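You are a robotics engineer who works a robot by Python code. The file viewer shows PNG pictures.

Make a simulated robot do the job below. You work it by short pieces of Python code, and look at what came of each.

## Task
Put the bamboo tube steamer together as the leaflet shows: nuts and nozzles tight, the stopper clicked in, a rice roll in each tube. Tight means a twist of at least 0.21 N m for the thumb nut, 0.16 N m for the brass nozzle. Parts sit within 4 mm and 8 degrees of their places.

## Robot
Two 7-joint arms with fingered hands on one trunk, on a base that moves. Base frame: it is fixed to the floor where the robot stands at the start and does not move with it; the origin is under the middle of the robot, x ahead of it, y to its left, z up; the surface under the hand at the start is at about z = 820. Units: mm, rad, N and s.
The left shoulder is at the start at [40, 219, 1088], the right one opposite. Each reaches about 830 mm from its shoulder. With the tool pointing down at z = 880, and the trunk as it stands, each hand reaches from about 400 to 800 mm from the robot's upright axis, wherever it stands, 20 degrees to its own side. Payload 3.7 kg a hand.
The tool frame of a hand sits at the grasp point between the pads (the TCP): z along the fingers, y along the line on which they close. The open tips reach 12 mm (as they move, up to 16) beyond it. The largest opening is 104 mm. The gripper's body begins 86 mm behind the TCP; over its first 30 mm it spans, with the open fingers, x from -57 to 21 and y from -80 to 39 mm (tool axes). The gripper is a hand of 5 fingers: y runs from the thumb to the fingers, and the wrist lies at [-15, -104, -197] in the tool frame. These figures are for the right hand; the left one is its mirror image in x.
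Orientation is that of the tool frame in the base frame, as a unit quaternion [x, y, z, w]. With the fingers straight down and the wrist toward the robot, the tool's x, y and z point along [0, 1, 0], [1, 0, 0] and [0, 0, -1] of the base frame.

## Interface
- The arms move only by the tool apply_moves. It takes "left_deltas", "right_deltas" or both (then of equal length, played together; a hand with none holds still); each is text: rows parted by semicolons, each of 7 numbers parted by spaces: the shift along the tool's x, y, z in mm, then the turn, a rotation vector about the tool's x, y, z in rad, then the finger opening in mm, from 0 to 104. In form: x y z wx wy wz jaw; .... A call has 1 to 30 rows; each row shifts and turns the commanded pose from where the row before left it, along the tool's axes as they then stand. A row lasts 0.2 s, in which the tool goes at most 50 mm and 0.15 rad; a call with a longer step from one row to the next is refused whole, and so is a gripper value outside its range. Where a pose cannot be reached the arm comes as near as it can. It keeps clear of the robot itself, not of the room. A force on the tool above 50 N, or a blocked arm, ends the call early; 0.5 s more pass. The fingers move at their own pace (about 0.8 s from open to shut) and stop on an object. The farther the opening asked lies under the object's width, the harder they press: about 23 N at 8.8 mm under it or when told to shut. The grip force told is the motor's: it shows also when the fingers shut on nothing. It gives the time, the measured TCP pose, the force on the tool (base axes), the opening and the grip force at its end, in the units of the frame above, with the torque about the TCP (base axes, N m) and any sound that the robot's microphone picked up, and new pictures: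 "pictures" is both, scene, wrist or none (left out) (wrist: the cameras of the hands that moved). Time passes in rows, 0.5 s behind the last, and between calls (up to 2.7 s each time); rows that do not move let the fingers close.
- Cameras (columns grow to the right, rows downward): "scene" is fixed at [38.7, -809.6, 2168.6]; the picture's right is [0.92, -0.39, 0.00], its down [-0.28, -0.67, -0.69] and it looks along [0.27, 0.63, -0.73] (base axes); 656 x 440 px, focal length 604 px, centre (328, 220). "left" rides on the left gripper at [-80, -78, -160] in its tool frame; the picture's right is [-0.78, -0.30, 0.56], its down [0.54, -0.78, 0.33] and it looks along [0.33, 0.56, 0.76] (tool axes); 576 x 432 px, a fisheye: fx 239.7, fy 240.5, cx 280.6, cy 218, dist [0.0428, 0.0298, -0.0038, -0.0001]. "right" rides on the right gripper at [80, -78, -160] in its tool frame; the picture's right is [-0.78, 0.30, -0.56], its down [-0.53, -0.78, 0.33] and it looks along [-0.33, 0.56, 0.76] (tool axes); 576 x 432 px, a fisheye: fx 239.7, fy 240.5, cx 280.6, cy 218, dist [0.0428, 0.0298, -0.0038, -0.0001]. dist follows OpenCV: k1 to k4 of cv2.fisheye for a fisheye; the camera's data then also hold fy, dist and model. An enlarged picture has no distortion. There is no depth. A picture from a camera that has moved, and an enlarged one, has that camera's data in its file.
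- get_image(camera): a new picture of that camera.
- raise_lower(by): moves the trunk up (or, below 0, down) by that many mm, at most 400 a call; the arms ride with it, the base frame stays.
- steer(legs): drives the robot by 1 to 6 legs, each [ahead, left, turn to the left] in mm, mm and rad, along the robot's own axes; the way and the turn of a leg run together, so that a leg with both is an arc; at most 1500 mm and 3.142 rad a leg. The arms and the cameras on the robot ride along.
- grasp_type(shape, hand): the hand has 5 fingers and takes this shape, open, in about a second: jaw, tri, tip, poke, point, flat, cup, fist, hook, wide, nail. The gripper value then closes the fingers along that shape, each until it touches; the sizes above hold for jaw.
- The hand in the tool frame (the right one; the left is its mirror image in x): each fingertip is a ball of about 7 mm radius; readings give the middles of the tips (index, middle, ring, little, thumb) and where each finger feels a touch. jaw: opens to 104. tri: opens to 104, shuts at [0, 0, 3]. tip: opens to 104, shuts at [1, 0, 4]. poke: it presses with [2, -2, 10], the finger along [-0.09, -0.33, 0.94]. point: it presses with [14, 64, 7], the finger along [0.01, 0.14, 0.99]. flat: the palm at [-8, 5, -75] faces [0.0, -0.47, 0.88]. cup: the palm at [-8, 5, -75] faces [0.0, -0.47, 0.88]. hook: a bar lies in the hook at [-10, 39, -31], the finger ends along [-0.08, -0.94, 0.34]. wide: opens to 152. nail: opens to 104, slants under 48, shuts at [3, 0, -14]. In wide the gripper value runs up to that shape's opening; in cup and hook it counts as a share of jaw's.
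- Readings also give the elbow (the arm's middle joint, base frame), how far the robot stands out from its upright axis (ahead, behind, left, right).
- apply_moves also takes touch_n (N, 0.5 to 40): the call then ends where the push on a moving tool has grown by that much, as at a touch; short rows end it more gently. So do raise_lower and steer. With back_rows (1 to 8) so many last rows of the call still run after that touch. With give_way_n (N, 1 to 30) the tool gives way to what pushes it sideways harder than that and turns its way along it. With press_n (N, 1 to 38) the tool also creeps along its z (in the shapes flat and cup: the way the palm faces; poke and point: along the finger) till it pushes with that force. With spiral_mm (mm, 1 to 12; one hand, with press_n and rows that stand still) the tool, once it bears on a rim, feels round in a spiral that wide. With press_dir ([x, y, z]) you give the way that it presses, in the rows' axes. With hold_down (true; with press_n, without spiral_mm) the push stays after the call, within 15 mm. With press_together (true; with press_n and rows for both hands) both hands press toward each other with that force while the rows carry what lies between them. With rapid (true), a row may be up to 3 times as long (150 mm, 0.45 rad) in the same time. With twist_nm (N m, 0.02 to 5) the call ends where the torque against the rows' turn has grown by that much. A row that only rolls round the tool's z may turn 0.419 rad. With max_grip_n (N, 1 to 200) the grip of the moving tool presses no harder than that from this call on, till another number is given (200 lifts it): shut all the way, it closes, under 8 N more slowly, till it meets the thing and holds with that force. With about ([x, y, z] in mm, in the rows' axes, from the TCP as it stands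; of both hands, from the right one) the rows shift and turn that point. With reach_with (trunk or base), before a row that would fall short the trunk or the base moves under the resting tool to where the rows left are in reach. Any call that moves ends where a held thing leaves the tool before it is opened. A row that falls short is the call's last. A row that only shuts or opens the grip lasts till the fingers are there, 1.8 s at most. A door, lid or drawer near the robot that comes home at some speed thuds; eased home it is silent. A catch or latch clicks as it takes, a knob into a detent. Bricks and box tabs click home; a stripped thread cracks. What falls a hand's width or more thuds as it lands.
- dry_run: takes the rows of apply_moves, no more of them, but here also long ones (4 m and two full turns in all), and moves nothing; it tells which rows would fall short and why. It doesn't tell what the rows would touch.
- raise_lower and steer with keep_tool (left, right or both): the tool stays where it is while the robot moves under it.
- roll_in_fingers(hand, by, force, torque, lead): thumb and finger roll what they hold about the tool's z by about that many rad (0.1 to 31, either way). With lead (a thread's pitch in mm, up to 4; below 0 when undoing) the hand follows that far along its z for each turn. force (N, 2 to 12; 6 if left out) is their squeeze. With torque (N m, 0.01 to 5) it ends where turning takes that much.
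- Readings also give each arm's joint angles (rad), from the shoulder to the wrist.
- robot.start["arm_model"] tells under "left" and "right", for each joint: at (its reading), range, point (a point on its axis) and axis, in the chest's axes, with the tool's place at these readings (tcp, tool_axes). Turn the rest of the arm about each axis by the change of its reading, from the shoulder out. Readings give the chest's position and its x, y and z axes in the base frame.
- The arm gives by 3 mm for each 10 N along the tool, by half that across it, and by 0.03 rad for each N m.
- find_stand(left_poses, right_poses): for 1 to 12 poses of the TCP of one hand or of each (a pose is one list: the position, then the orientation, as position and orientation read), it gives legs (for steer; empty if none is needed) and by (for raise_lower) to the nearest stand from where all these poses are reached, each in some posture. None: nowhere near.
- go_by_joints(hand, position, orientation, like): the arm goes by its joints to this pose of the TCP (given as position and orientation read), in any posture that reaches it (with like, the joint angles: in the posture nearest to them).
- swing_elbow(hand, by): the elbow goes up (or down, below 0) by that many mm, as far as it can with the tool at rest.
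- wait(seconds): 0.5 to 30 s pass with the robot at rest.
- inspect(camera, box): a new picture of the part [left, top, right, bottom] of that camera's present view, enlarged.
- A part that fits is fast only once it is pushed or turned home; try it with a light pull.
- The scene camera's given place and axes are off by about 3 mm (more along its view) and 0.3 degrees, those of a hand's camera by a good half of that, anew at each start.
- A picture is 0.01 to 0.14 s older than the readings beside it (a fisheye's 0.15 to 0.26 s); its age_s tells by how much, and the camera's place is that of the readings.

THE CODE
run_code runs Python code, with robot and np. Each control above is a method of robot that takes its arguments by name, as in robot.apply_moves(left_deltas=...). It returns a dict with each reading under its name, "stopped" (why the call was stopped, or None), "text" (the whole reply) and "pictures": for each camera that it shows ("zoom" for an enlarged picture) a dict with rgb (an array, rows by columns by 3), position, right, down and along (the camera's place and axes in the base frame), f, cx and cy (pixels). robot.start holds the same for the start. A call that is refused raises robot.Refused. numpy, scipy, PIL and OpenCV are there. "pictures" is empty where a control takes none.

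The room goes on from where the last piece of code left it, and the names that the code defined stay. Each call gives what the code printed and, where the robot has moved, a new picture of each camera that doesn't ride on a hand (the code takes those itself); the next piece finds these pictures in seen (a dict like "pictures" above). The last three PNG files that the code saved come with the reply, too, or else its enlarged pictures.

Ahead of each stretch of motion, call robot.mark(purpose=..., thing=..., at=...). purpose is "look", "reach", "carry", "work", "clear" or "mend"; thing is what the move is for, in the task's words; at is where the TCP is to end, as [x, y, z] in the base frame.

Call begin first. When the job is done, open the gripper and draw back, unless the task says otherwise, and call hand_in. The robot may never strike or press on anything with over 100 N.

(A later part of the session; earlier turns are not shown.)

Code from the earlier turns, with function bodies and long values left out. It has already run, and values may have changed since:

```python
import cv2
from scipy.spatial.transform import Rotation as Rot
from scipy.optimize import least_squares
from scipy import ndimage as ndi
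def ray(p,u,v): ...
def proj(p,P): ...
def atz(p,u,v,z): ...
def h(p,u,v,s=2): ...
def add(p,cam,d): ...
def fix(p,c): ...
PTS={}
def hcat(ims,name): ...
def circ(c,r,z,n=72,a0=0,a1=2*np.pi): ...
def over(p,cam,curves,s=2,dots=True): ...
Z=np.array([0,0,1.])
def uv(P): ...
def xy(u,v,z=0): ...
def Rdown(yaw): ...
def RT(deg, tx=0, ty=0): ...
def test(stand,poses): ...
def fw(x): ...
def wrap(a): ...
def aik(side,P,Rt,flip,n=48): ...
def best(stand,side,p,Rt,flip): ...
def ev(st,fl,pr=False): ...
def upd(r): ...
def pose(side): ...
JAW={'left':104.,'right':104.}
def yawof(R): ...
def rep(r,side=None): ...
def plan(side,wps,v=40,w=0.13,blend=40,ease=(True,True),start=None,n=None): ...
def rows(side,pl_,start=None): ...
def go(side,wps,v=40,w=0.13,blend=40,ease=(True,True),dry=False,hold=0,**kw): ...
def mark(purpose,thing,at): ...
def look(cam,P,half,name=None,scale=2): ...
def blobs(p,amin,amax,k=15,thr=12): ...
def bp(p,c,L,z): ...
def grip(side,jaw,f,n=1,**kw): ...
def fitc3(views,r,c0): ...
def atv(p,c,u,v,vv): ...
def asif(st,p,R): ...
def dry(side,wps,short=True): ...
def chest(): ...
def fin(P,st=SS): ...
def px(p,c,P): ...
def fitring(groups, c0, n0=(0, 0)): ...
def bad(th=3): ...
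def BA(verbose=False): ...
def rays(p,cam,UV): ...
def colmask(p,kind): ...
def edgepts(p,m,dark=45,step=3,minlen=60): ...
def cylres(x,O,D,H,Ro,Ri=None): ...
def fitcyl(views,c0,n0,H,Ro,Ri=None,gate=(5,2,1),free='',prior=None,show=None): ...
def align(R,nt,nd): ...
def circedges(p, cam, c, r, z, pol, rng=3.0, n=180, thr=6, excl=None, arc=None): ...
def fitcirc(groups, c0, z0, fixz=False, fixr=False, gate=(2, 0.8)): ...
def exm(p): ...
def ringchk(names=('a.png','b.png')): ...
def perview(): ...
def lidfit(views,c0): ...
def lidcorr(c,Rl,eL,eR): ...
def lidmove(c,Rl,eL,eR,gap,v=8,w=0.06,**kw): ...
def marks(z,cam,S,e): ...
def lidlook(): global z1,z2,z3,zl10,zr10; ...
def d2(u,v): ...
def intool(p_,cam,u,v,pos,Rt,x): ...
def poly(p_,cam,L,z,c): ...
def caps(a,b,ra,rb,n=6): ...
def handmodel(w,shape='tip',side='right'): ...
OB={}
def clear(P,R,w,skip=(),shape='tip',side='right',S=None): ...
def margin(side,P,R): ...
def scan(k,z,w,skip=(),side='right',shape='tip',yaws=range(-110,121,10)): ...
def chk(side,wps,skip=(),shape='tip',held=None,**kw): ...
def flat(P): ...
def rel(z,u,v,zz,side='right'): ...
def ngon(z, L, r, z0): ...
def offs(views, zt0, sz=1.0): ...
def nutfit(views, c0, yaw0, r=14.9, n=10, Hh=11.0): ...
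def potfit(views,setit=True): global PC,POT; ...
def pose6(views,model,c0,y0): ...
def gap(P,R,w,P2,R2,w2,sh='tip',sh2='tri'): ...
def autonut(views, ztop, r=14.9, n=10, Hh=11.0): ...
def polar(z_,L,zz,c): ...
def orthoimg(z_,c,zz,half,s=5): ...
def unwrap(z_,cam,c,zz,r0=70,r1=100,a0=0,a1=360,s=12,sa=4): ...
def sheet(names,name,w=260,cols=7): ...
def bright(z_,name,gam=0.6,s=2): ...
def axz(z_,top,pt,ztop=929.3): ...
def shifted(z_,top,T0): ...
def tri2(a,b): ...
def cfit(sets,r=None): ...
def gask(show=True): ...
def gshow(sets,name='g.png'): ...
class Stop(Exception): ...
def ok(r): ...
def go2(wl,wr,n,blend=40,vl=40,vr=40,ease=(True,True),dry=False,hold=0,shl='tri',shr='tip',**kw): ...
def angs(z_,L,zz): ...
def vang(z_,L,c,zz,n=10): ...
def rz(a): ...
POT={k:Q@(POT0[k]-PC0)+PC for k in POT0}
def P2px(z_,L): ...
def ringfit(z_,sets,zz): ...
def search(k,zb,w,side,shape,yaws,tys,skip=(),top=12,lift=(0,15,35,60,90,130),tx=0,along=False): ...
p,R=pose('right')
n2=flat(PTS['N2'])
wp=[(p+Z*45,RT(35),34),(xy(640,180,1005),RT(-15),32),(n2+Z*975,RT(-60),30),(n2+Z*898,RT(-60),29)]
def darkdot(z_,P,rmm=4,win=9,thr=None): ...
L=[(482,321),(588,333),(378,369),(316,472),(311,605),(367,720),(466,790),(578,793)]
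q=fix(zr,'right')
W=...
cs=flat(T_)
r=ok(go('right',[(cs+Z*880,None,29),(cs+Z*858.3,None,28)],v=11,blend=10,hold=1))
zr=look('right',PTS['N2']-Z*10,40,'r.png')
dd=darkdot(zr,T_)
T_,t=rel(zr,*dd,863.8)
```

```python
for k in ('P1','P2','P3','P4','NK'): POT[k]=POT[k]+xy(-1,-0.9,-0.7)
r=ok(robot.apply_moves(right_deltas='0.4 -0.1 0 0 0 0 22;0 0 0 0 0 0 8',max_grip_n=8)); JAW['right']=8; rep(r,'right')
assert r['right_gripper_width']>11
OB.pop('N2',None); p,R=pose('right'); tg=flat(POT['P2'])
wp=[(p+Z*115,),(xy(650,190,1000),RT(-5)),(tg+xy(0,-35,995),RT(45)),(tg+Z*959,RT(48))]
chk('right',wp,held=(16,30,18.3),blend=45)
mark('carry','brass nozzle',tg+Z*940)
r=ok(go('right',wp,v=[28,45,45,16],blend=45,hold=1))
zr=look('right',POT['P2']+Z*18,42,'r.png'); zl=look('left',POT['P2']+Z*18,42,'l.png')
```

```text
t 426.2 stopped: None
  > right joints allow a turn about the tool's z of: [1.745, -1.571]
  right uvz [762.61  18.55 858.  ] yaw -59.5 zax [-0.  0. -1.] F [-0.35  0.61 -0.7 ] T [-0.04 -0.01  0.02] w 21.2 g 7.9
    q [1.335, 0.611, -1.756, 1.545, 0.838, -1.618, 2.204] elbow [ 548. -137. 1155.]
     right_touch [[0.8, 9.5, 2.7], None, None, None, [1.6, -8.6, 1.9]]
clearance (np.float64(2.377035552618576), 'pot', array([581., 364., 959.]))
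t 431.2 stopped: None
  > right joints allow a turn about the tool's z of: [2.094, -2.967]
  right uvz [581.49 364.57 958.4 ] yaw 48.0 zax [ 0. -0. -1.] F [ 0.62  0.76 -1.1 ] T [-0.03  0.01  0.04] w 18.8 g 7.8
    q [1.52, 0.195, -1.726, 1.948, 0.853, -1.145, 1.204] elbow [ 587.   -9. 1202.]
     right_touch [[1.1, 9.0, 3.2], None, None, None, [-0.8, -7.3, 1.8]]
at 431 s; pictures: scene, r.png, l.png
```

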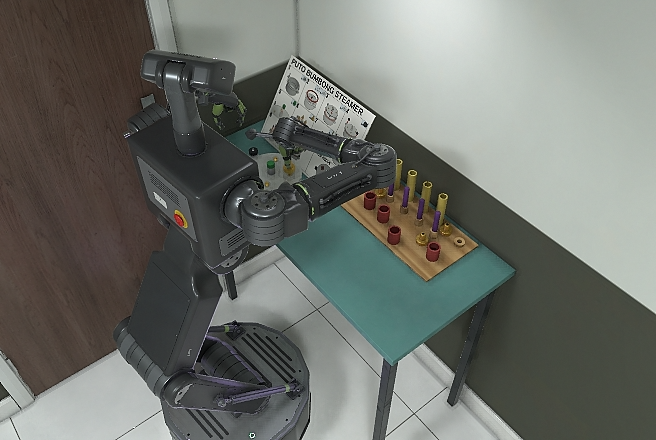

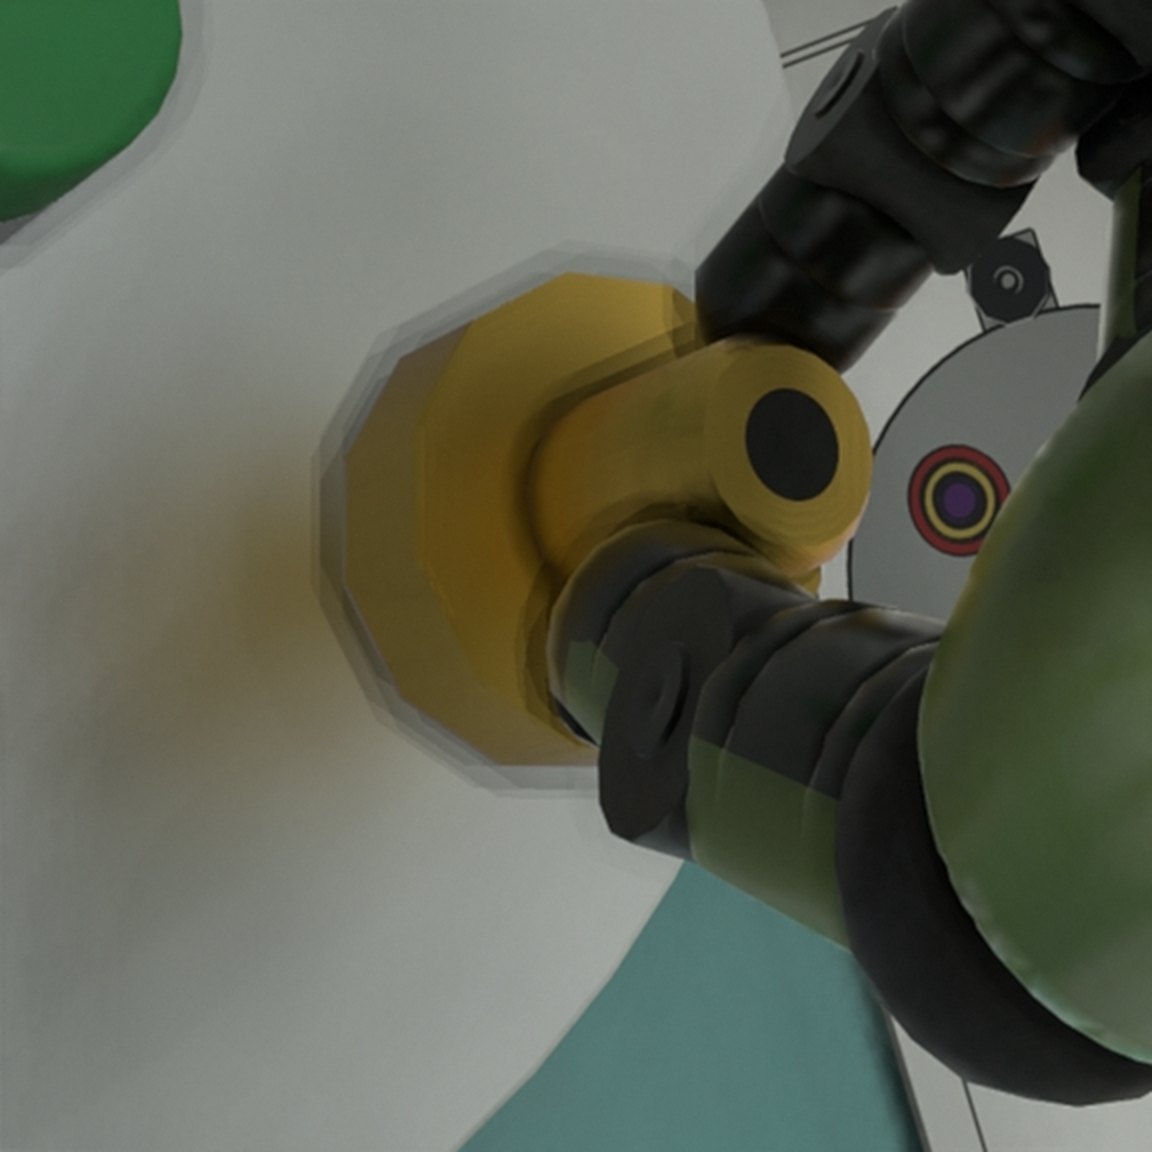

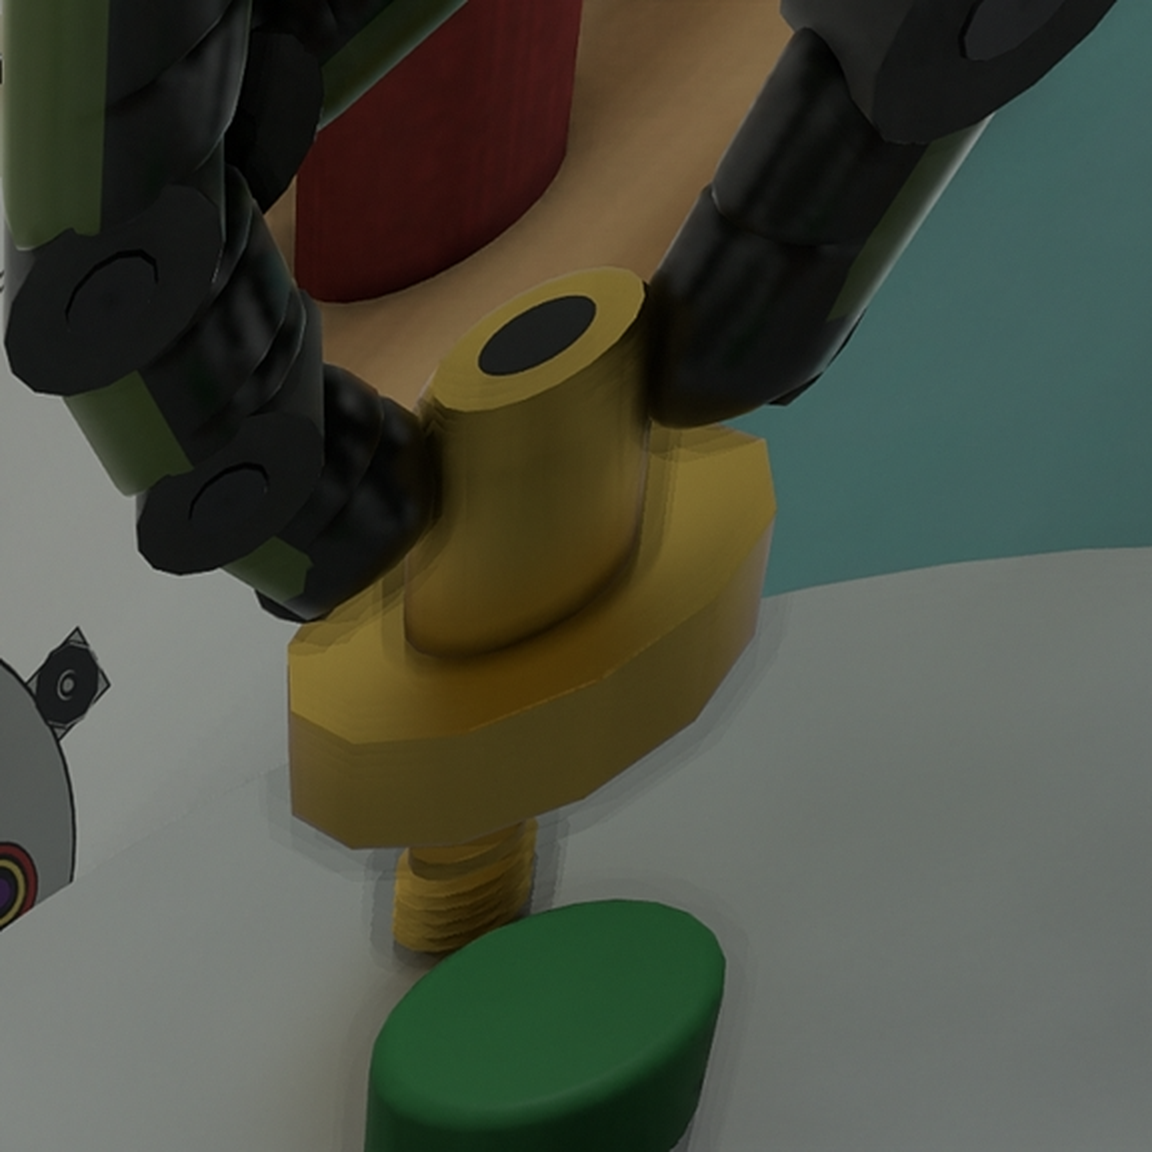

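```python
def circsearch(z_,P,r,win=4,pol=0,arc=None):
    q=fix(z_,z_['cam']); g=cv2.GaussianBlur(z_['rgb'].astype(np.float32),(0,0),0.8); g=np.log(g+8)
    a=np.linspace(0,2*np.pi,60,endpoint=False); E=np.c_[np.cos(a),np.sin(a),0*a]
    def score(c):
        i=proj(q,c+E*(r-0.3)); o=proj(q,c+E*(r+0.3)); d=np.stack([ndi.map_coordinates(g[...,k],[i[:,1],i[:,0]],order=1)-ndi.map_coordinates(g[...,k],[o[:,1],o[:,0]],order=1) for k in range(3)],1)
        return np.minimum(np.linalg.norm(d,axis=1),0.2).mean()
    c=np.array(P,float)
    for w_,st_ in ((win,0.4),(0.4,0.1)):
        G=[c+np.array([x,y,0]) for x in np.arange(-w_,w_+1e-6,st_) for y in np.arange(-w_,w_+1e-6,st_)]; sc=[score(x) for x in G]; c=G[int(np.argmax(sc))]
    return c,max(sc)
def studs(cam,keys,r=4.5,show=None):
    o={};ims=[]
    for k in keys:
        try: z_=look(cam,POT[k],14)
        except Exception as e: print(k,e); continue
        c,s=circsearch(z_,POT[k],r); o[k]=c; print('  ',cam,k,uv(c),'d',uv(c-POT[k]),round(s,3)); ims.append(over(z_,cam,[circ(c,r,c[2])],s=1).resize((400,400)))
    if show: hcat(ims,show)
    return o
def rigid(o,k):
    A=np.array([POT[j][:2] for j in o]);B=np.array([o[j][:2] for j in o]); ca,cb=A.mean(0),B.mean(0); a=A-ca;b=B-cb
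    th=np.arctan2((a[:,0]*b[:,1]-a[:,1]*b[:,0]).sum(),(a*b).sum()) if len(o)>1 else 0; Q=rz(th)[:2,:2]
    print('   turn %.2f res'%np.degrees(th),np.linalg.norm(a@Q.T-b,axis=1).round(2)); return np.r_[Q@(POT[k][:2]-ca)+cb,POT[k][2]]
def nozfit(views,c0,sz=1.5):
    # views: (pic, disc px, [top vertices], [bottom vertices]); c0 = guess of the disc's centre
    def f(x):
        Rn=Rot.from_rotvec([x[3],x[4],0]).as_matrix(); o=[[(x[2]-c0[2])/sz]]
        for z_,dc,Lt,Lb in views:
            q=fix(z_,z_['cam']); oo,dd=ray(q,*h(z_,*dc)[1:]); o.append(np.cross(x[:3]-oo,dd)/0.1)
            for L,dz in ((Lt,22.3),(Lb,35.4)):
                for u,v in L:
                    oo,dd=ray(q,*h(z_,u,v)[1:]); ol=Rn.T@(oo-x[:3]); dl=Rn.T@dd; P=ol+dl*(-dz-ol[2])/dl[2]; o.append([(np.hypot(P[0],P[1])-18.3)/0.25])
        return np.concatenate(o)
    s=least_squares(f,np.r_[c0,0,0],x_scale=[1,1,1,.03,.03]); x=s.x; n=Rot.from_rotvec([x[3],x[4],0]).apply(Z)
    print('  nozzle top',uv(x[:3]),'n',uv(n).round(3),'bottom',uv(x[:3]-35.4*n),'rms %.2f'%s.fun.std()); return x[:3],n
p,R=pose('right')
vr=(zr,(792,444),[(566,272),(671,285),(470,325),(421,428),(424,566)],[(401,358),(344,456),(345,590),(401,697),(499,765)])
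vl=(zl,(537,335),[(290,646),(291,711),(354,743),(468,733),(604,679),(775,512),(765,440)],[(293,812),(351,848),(584,797),(694,720),(754,634)])
for vv in ([vr],[vl],[vr,vl]): c,n=nozfit(vv,p+Z*5.8)
orr=studs('right',('P1','P3','P4'),show='a.png'); print(uv(rigid(orr,'P2')))
ol=studs('left',('P1','P3','P4'),show='b.png'); print(uv(rigid(ol,'P2')))
```

```text
nozzle top [582.81 366.32 963.57] n [0. 0. 1.] bottom [582.7  366.24 928.17] rms 0.42
  nozzle top [580.95 362.28 966.2 ] n [-0.01  0.05  1.  ] bottom [581.21 360.57 930.84] rms 1.05
  nozzle top [578.05 366.19 970.05] n [-0.04  0.04  1.  ] bottom [579.35 364.71 934.7 ] rms 2.44
   right P1 [580.72 442.47 918.62] d [-4.61 -3.19  0.  ] 0.15
   right P3 [497.32 371.49 918.61] d [-2.45  3.89  0.  ] 0.129
   right P4 [502.01 445.72 918.6 ] d [-1.42 -3.65  0.  ] 0.147
   turn -1.19 res [2.51 4.5  3.31]
[577.37 361.99 918.6 ]
   left P1 [581.28 447.51 918.62] d [-4.06  1.84  0.  ] 0.126
   left P3 [497.69 372.43 918.61] d [-2.09  4.83  0.  ] 0.134
   left P4 [501.98 452.78 918.6 ] d [-1.45  3.41  0.  ] 0.125
   turn -0.65 res [2.01 1.54 0.8 ]
[578.2  366.81 918.6 ]
at 431 s; pictures: a.png, b.png
```

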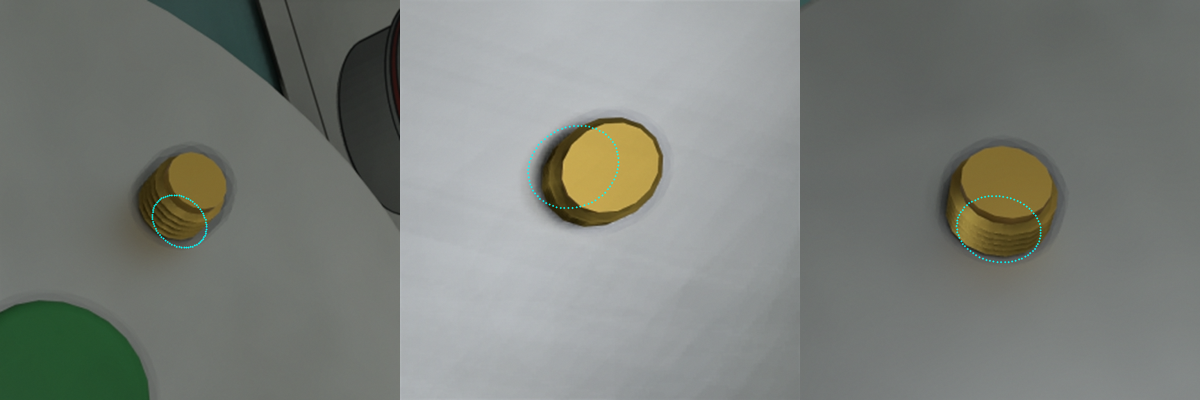

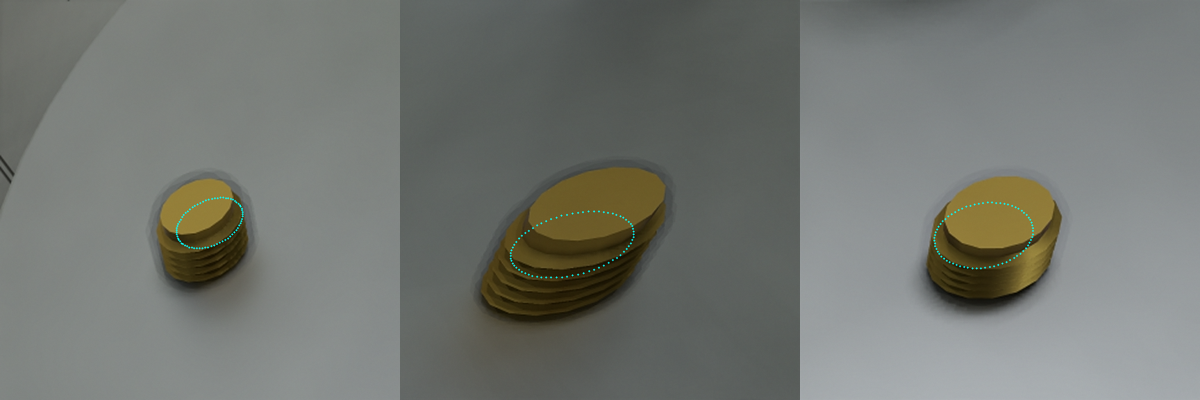

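```python
def studtop(z_,P):
    g=cv2.GaussianBlur(z_['rgb'].astype(np.float32),(0,0),1.2); sat=(g[...,0]-g[...,2])/(g.sum(2)+15); m=sat>0.12
    Lg=np.log(g[...,0]+8); gr=np.hypot(ndi.sobel(Lg,0),ndi.sobel(Lg,1))/8
    core=ndi.binary_opening(m&(gr<0.006),iterations=3); lab,n=ndi.label(core)
    i=1+np.argmax([(lab==j).sum()*g[...,0][lab==j].mean()**2 for j in range(1,n+1)]); c0=lab==i; col=np.median(g[c0],0)
    reg=ndi.binary_fill_holes(ndi.binary_opening(np.linalg.norm(g-col,axis=2)<0.07*np.linalg.norm(col),iterations=3)); lab,n=ndi.label(reg); reg=lab==np.bincount(lab[c0&reg]).argmax()
    cnt=max(cv2.findContours(reg.astype(np.uint8),cv2.RETR_EXTERNAL,cv2.CHAIN_APPROX_NONE)[0],key=len)[:,0].astype(float)
    q=fix(z_,z_['cam']); W=np.array([atz(q,u,v,P[2]) for u,v in cnt[::3]])
    s=least_squares(lambda x:np.hypot(W[:,0]-x[0],W[:,1]-x[1])-x[2],np.r_[W.mean(0)[:2],5],loss='cauchy',f_scale=0.1); return np.r_[s.x[:2],P[2]],s.x[2],np.median(np.abs(s.fun))
def studs(cam,keys,show=None):
    o={};ims=[]
    for k in keys:
        try: z_=look(cam,POT[k],14); c,r_,e=studtop(z_,POT[k])
        except Exception as e: print(k,e); continue
        print('  ',cam,k,uv(c),'d',uv(c-POT[k]),'r %.2f e %.2f'%(r_,e)); ims.append(over(z_,cam,[circ(c,r_,c[2])],s=1).resize((400,400)))
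        if 4.4<r_<5.5 and e<0.15: o[k]=c
    if show: hcat(ims,show)
    return o
orr=studs('right',('P1','P3','P4'),show='a.png'); print(uv(rigid(orr,'P2')))
ol=studs('left',('P1','P3','P4'),show='b.png'); print(uv(rigid(ol,'P2')))
def nozfree(views,c0):
    def f(x):
        Rn=Rot.from_rotvec([x[3],x[4],0]).as_matrix(); o=[[(x[2]-c0[2])/1.0]]
        for j,(z_,dc,Lt,Lb) in enumerate(views):
            q=fix(z_,z_['cam']); X=x[:3]+(np.r_[x[8:10],0] if j else 0); oo,dd=ray(q,*h(z_,*dc)[1:]); o.append(np.cross(X-oo,dd)/0.1)
            for L,dz in ((Lt,x[5]),(Lb,x[6])):
                for u,v in L:
                    oo,dd=ray(q,*h(z_,u,v)[1:]); ol=Rn.T@(oo-X); dl=Rn.T@dd; P=ol+dl*(-dz-ol[2])/dl[2]; o.append([(np.hypot(P[0],P[1])-x[7])/0.25])
        return np.concatenate(o)
    s=least_squares(f,np.r_[c0,0,0,22.3,35.4,18.3,0,0]); x=s.x; print(uv(x[:3]),x[3:8],uv(x[8:10]),s.fun.round(1))
nozfree([vr,vl],p+Z*5.8)
```

```text
right P1 [585.72 449.38 918.62] d [0.38 3.72 0.  ] r 4.72 e 0.04
   right P3 [500.86 370.38 918.61] d [1.08 2.78 0.  ] r 4.76 e 0.02
   right P4 [503.83 452.09 918.6 ] d [0.4  2.72 0.  ] r 4.78 e 0.03
   turn 0.58 res [0.08 0.08 0.11]
[582.59 367.65 918.6 ]
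   left P1 [585.32 445.94 918.62] d [-0.02  0.28  0.  ] r 4.75 e 0.03
   left P3 [499.29 367.11 918.61] d [-0.49 -0.49  0.  ] r 4.82 e 0.03
   left P4 [502.82 449.57 918.6 ] d [-0.61  0.19  0.  ] r 4.81 e 0.03
   turn 0.11 res [0.44 0.48 0.31]
[581.12 364.13 918.6 ]
[582.7  366.32 964.04] [-0.01  0.01 22.47 34.62 18.53] [-0.   -6.64] [-0.2 -0.8  1.9 -0.1  0.1 -0.2 -0.  -1.7 -1.5  0.3  0.3 -0.4 -0.9 -0.9 -0.6 -1.4  0.6 -0.6  1.1  0.8  0.1  0.3  0.7  0.8 -0.1  0.4  0.1  0.4  1. ]
at 431 s; pictures: a.png, b.png
```

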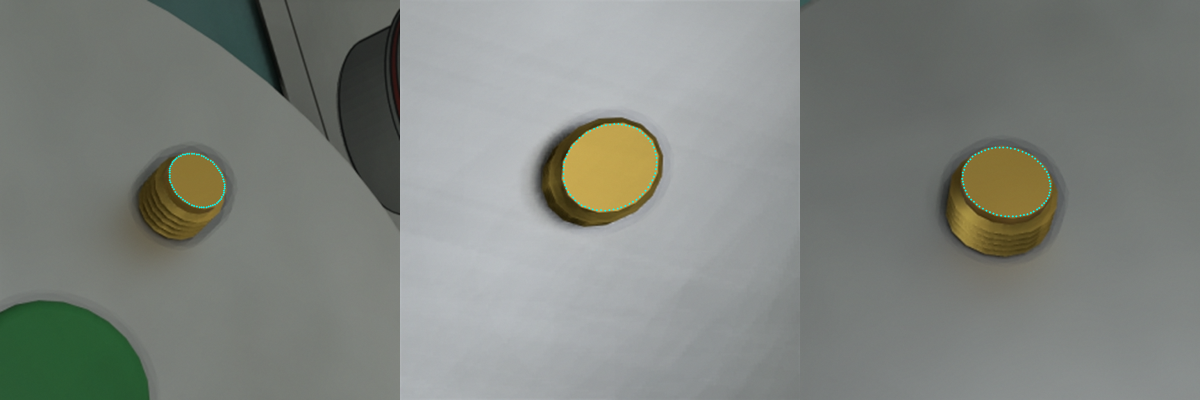

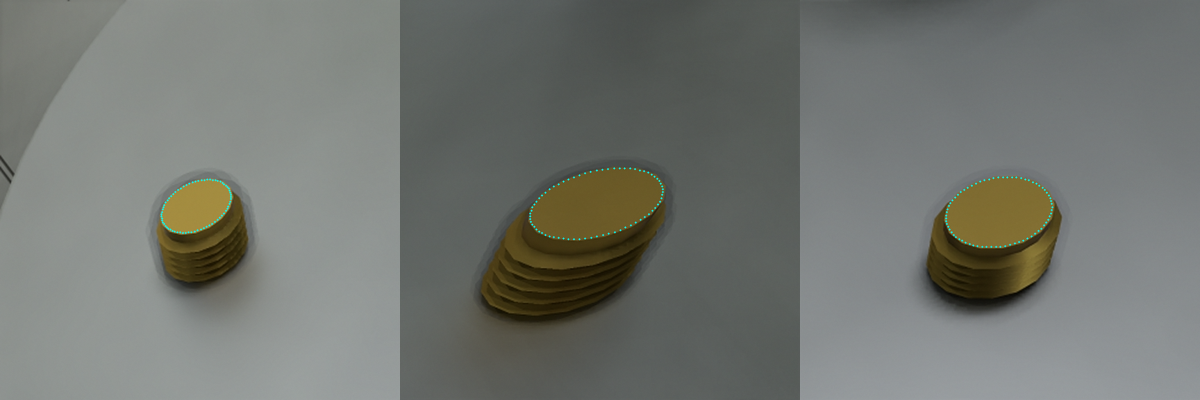

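```python
def tie(o):
    # rigid map (about z) that takes what a camera measured to the model POT
    A=np.array([o[j][:2] for j in o]);B=np.array([POT[j][:2] for j in o]); ca,cb=A.mean(0),B.mean(0); a=A-ca;b=B-cb
    th=np.arctan2((a[:,0]*b[:,1]-a[:,1]*b[:,0]).sum(),(a*b).sum()) if len(o)>1 else 0; Q=rz(th); return Q,np.r_[cb,0]-Q@np.r_[ca,0]
def tied(z_,T):
    Q,t=T; q=dict(z_); q['position']=Q@np.array(z_['position'],float)+t
    for k in('right','down','along'): q[k]=Q@np.array(z_[k],float)
    return q
NZ=dict(f=22.45,b=34.7,R=18.5)
def nozfit(views,c0,sz=3):
    def f(x):
        Rn=Rot.from_rotvec([x[3],x[4],0]).as_matrix(); o=[[(x[2]-c0[2])/sz]]
        for z_,dc,Lt,Lb in views:
            q=fix(z_,z_['cam'])
            if dc is not None: oo,dd=ray(q,*h(z_,*dc)[1:]); o.append(np.cross(x[:3]-oo,dd)/0.2)
            for L,dz in ((Lt,NZ['f']),(Lb,NZ['b'])):
                for u,v in L:
                    oo,dd=ray(q,*h(z_,u,v)[1:]); ol=Rn.T@(oo-x[:3]); dl=Rn.T@dd; P=ol+dl*(-dz-ol[2])/dl[2]; o.append([(np.hypot(P[0],P[1])-NZ['R'])/0.3])
        return np.concatenate(o)
    s=least_squares(f,np.r_[c0,0,0],x_scale=[1,1,1,.03,.03]); x=s.x; n=Rot.from_rotvec([x[3],x[4],0]).apply(Z); b=x[:3]-NZ['b']*n
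    print('  nozzle top',uv(x[:3]),'n',uv(n).round(3),'bottom',uv(b),'rms %.2f'%s.fun.std()); return x[:3],n,b
Tr,Tl=tie(orr),tie(ol)
c,n,b=nozfit([(tied(zr,Tr),)+vr[1:],(tied(zl,Tl),)+vl[1:]],p+Z*5.8); off=flat(POT['P2']-b); print('shift',uv(off),'gap',b[2]-918.6)
```

```text
nozzle top [580.32 362.61 966.87] n [0.01 0.01 1.  ] bottom [580.15 362.13 932.17] rms 1.40
shift [1.23 1.91 0.  ] gap 13.574098859657738
at 431 s; pictures: none, as the robot has not moved
```

```python
q=flat(p)+off
r=go('right',[(q+Z*951,),(q+Z*932,)],v=[4,2.5],blend=2,ease=(False,False),touch_n=2.5)
zr=look('right',POT['P2']+Z*8,42,'r.png'); zl=look('left',POT['P2']+Z*8,42,'l.png')
```

```text
t 432.8 stopped: stopped in row 5 (right hand): the force on the tool changed by as much as was asked; the commanded pose now lies on the row's line, as far along as the tool got
  > right joints allow a turn about the tool's z of: [2.094, -2.793]
  > stopped in row 5 (right hand): the force on the tool changed by as much as was asked; the commanded pose now lies on the row's line, as far along as the tool got
  right uvz [582.82 368.25 949.5 ] yaw 48.0 zax [ 0.  0. -1.] F [-0.66  1.01  0.8 ] T [ 0.02  0.01 -0.01] w 16.1 g 7.6
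    q [1.497, 0.187, -1.737, 1.929, 0.831, -1.134, 1.204] elbow [ 588.   -4. 1189.]
     right_touch [[1.5, 9.1, 2.9], None, None, None, [0.1, -7.6, 2.2]]
at 433 s; pictures: scene, r.png, l.png
```

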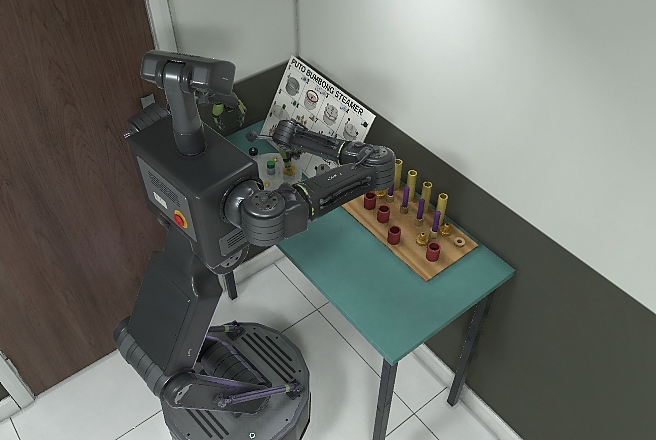

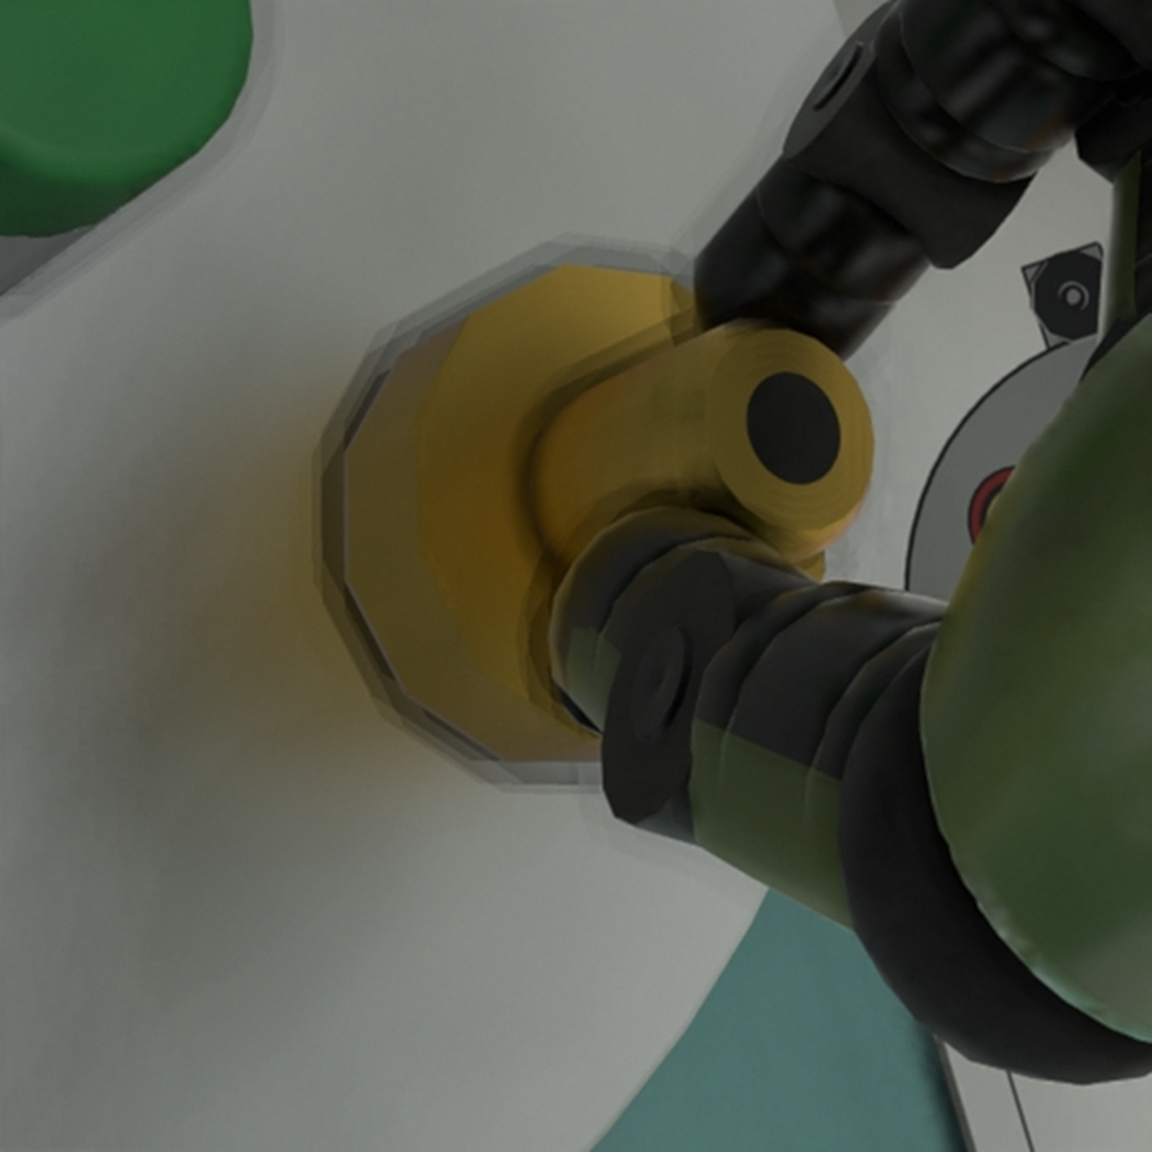

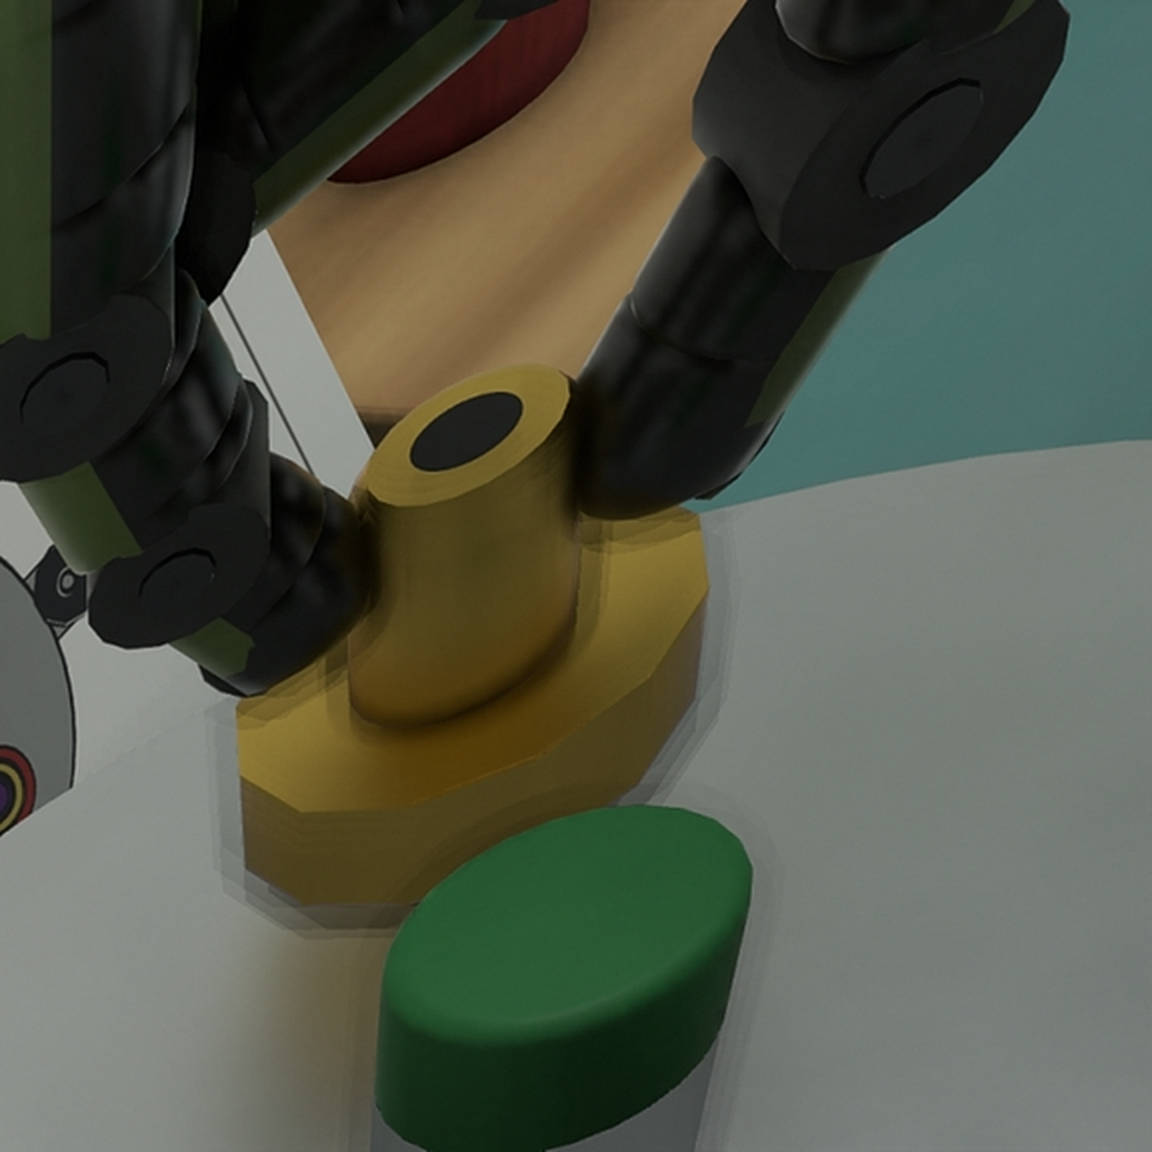

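```python
import inspect as _i
print(POT, JAW)
print(uv(pose('right')[0]))
```

```text
{'P1': array([445.97, 585.1 , 918.62]), 'P2': array([463.84, 505.36, 918.6 ]), 'P3': array([384.21, 487.12, 918.61]), 'P4': array([366.02, 566.93, 918.6 ]), 'NK': array([414.99, 536.25, 934.44]), 'sL': array([391.06, 641.33, 929.26]), 'sR': array([438.63, 435.06, 929.25])} {'left': 40.0, 'right': 8.0}
[582.82 368.25 949.5 ]
at 433 s; pictures: none, as the robot has not moved
```

```python
p,R=pose('right')
orr=studs('right',('P1','P3','P4')); ol=studs('left',('P1','P3','P4'))
vr=(tied(zr,tie(orr)),(793,428),[(562,266),(670,277),(468,315),(418,425),(421,560)],[(400,352),(345,452),(346,586),(403,695),(502,760)])
vl=(tied(zl,tie(ol)),(467,431),[(237,706),(241,776),(303,811),(413,804),(543,752),(709,586),(699,515)],[(246,869),(303,903),(636,787),(694,702)])
t,n,b=nozfit([vr,vl],p+Z*5.8)
print('P2',uv(POT['P2']),'d',uv(b-POT['P2']))
for v_ in (vr,vl): nozfit([v_],p+Z*5.8)
a=look('right',POT['P2']+Z*12,35,'a.png'); b_=look('left',POT['P2']+Z*12,35,'b.png'); c=look('scene',POT['P2']+Z*12,70,'c.png')
```

```text
right P1 [586.09 445.66 918.62] d [ 0.76 -0.    0.  ] r 4.76 e 0.04
   right P3 [499.83 366.79 918.61] d [ 0.05 -0.82  0.  ] r 4.83 e 0.03
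   right P4 [503.54 449.37 918.6 ] d [ 0.11 -0.01  0.  ] r 4.83 e 0.03
   left P1 [585.53 445.68 918.62] d [0.19 0.01 0.  ] r 4.75 e 0.03
   left P3 [499.55 366.85 918.61] d [-0.23 -0.75  0.  ] r 4.81 e 0.03
   left P4 [503.07 449.27 918.6 ] d [-0.36 -0.1   0.  ] r 4.81 e 0.03
  nozzle top [583.28 367.56 952.8 ] n [0.02 0.03 1.  ] bottom [582.48 366.51 918.12] rms 0.45
P2 [581.39 364.04 918.6 ] d [ 1.09  2.47 -0.48]
  nozzle top [582.78 367.43 953.57] n [0.02 0.03 1.  ] bottom [582.15 366.51 918.89] rms 0.34
  nozzle top [583.21 367.71 952.82] n [0.02 0.04 1.  ] bottom [582.61 366.29 918.16] rms 0.46
at 433 s; pictures: a.png, b.png, c.png
```

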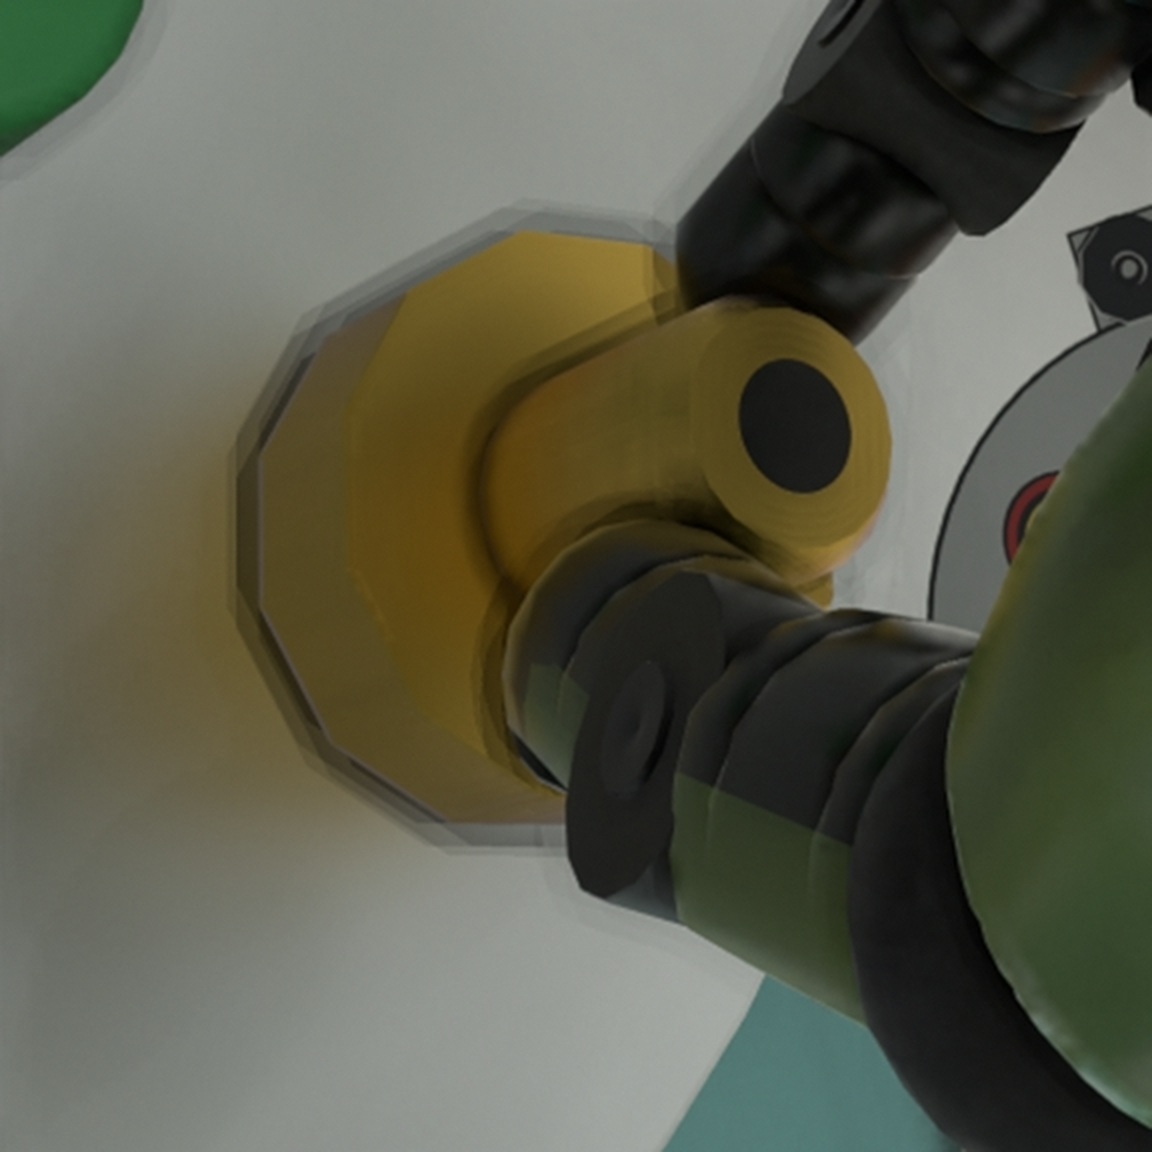

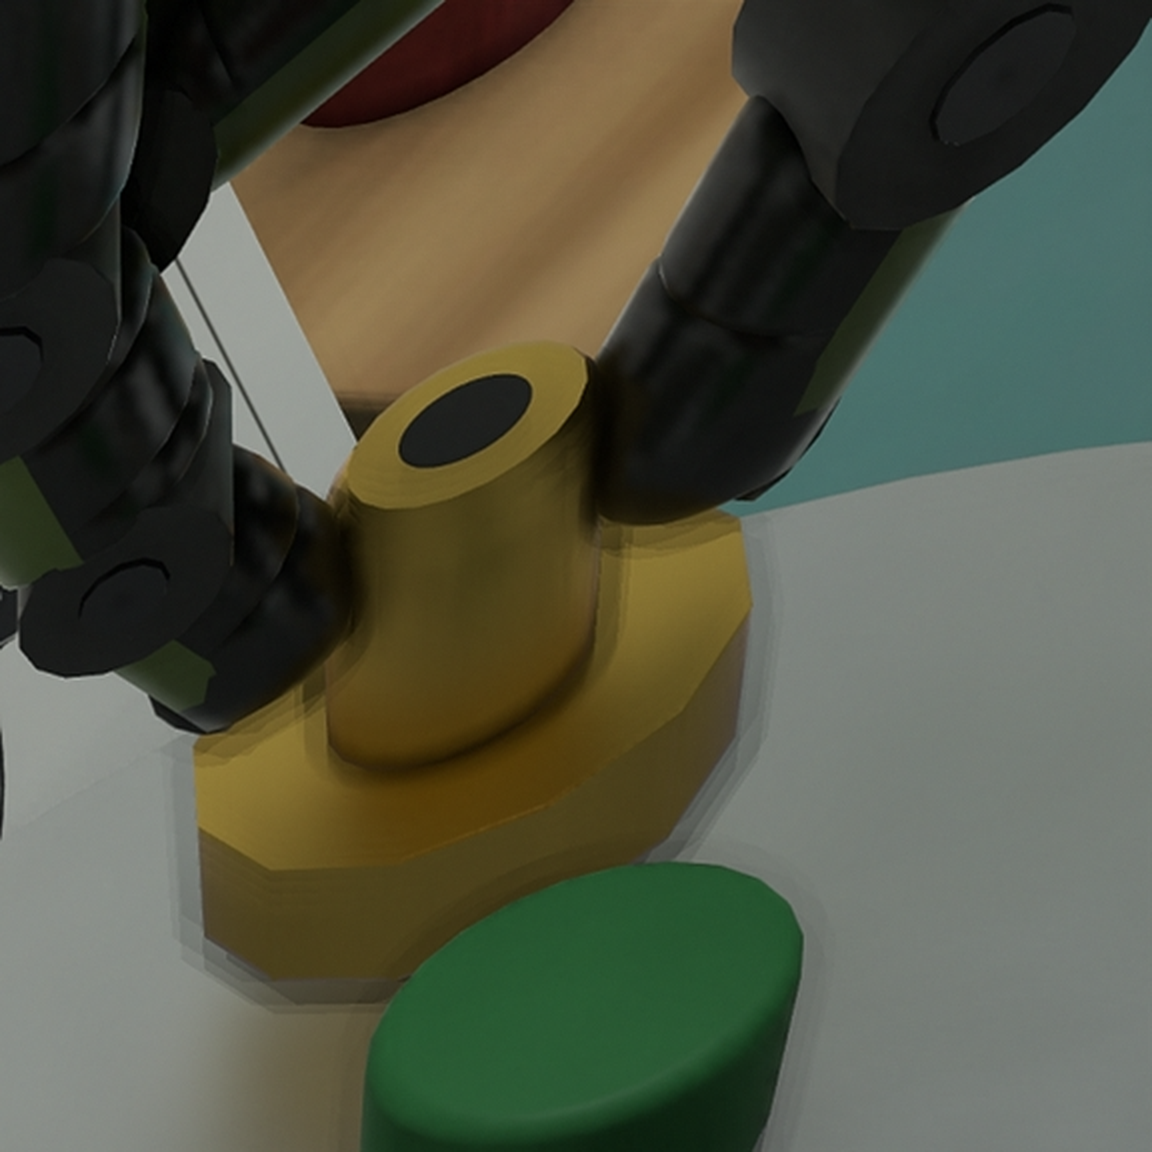

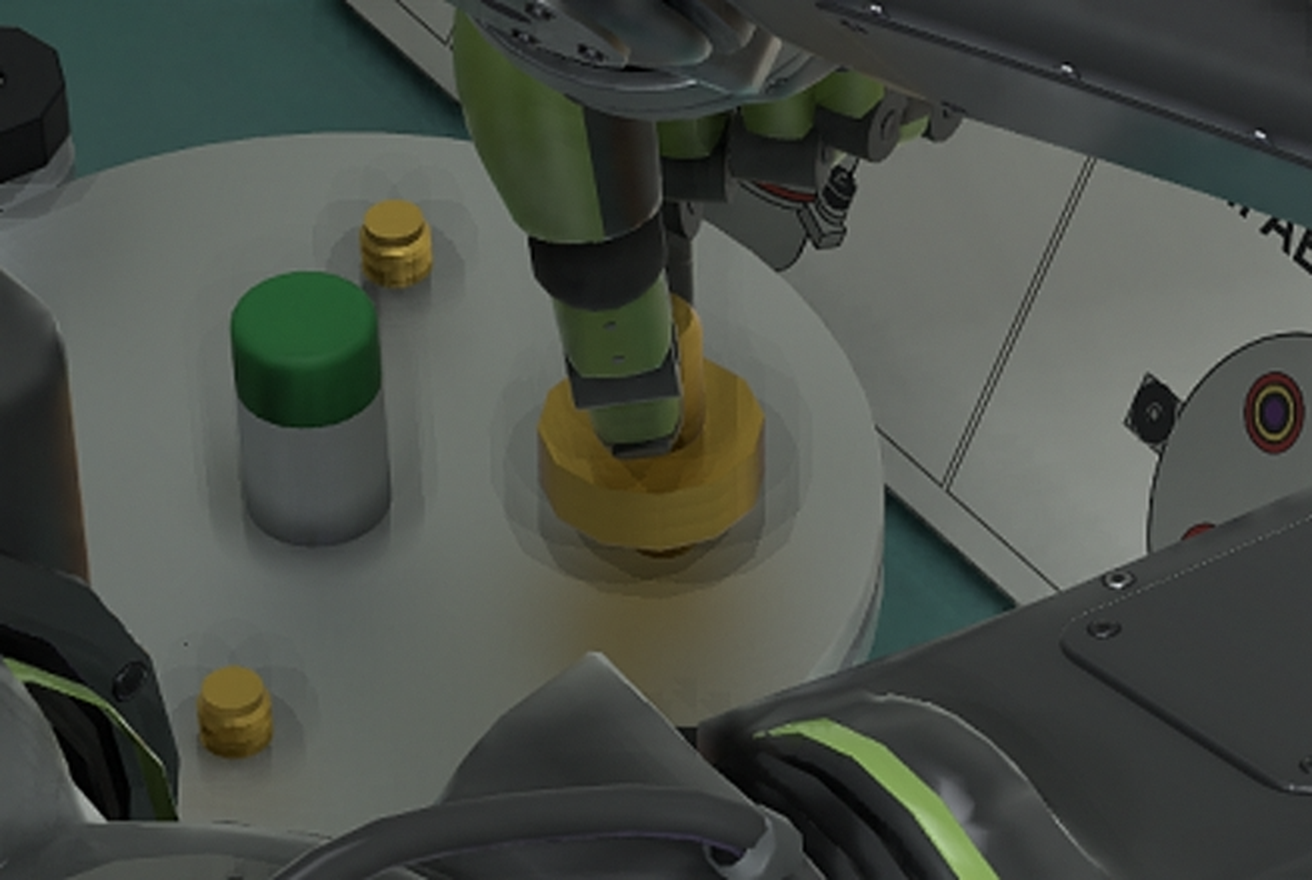

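```python
p,R=pose('right')
d=xy(-0.9,-2.8,0)-xy(0,0,0)
tgt=p+d
mark('carry','brass nozzle',tgt-Z*4)
r=ok(go('right',[(p+Z*1.2,R,8),(tgt+Z*1.2,R,8)],v=3,blend=0,ease=(False,False)))
r=go('right',[(tgt-Z*9,R,8)],v=1.5,ease=(False,False),touch_n=2.0)
print(uv(pose('right')[0]))
zr=look('right',POT['P2']+Z*12,35,'a.png'); zl=look('left',POT['P2']+Z*12,35,'b.png')
```

```text
code16:31: RuntimeWarning: invalid value encountered in divide
  k=(t>=i-a)&(t<=i+b); s=np.where(t[k]<i,(t[k]-i+a)/a/2,.5+(t[k]-i)/b/2)[:,None]
Traceback (most recent call last):
  File "code173", line 5, in <module>
    r=ok(go('right',[(p+Z*1.2,R,8),(tgt+Z*1.2,R,8)],v=3,blend=0,ease=(False,False)))
         ~~^^^^^^^^^^^^^^^^^^^^^^^^^^^^^^^^^^^^^^^^^^^^^^^^^^^^^^^^^^^^^^^^^^^^^^^^
  File "code16", line 48, in go
    pl_=plan(side,wps,v,w,blend,ease); pl_+= [pl_[-1]]*hold; rw=rows(side,pl_)
  File "code16", line 36, in plan
    N=n or max(1,int(np.ceil(T+0.8*sum(ease)-1e-6))); wt=np.ones(N)
                 ~~~^^^^^^^^^^^^^^^^^^^^^^^^^^^^^^^
ValueError: cannot convert float NaN to integer
at 433 s; pictures: none, as the robot has not moved
```

```python
r=ok(go('right',[(p+Z*1.2,R,8),(tgt+Z*1.2,R,8)],v=3,blend=0.5,ease=(False,False)))
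r=go('right',[(tgt-Z*9,R,8)],v=1.5,ease=(False,False),touch_n=2.0)
print(uv(pose('right')[0]))
zr=look('right',POT['P2']+Z*12,35,'a.png'); zl=look('left',POT['P2']+Z*12,35,'b.png')
```

```text
t 433.6 stopped: None
  > right joints allow a turn about the tool's z of: [2.094, -2.967]
  right uvz [581.34 365.13 950.5 ] yaw 48.0 zax [ 0.  0. -1.] F [ 0.2   0.36 -1.2 ] T [ 0.07 -0.02  0.  ] w 16.1 g 7.8
    q [1.499, 0.197, -1.737, 1.944, 0.827, -1.138, 1.208] elbow [ 586.   -9. 1190.]
     right_touch [[1.3, 8.9, 2.8], None, None, None, [-0.3, -8.3, 2.3]]
t 435.1 stopped: stopped in row 5 (right hand): the force on the tool changed by as much as was asked; the commanded pose now lies on the row's line, as far along as the tool got
  > right joints allow a turn about the tool's z of: [2.094, -2.967]
  > stopped in row 5 (right hand): the force on the tool changed by as much as was asked; the commanded pose now lies on the row's line, as far along as the tool got
  right uvz [581.2  366.52 945.4 ] yaw 48.0 zax [ 0.  0. -1.] F [-0.48 -0.6   0.9 ] T [ 0.   -0.02 -0.03] w 15.5 g 7.5
    q [1.485, 0.192, -1.744, 1.934, 0.813, -1.133, 1.21] elbow [ 588.   -7. 1189.]
     right_touch [[1.0, 8.3, 3.0], None, None, None, [0.1, -8.9, 2.7]]
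[581.2  366.52 945.4 ]
at 435 s; pictures: scene, a.png, b.png
```

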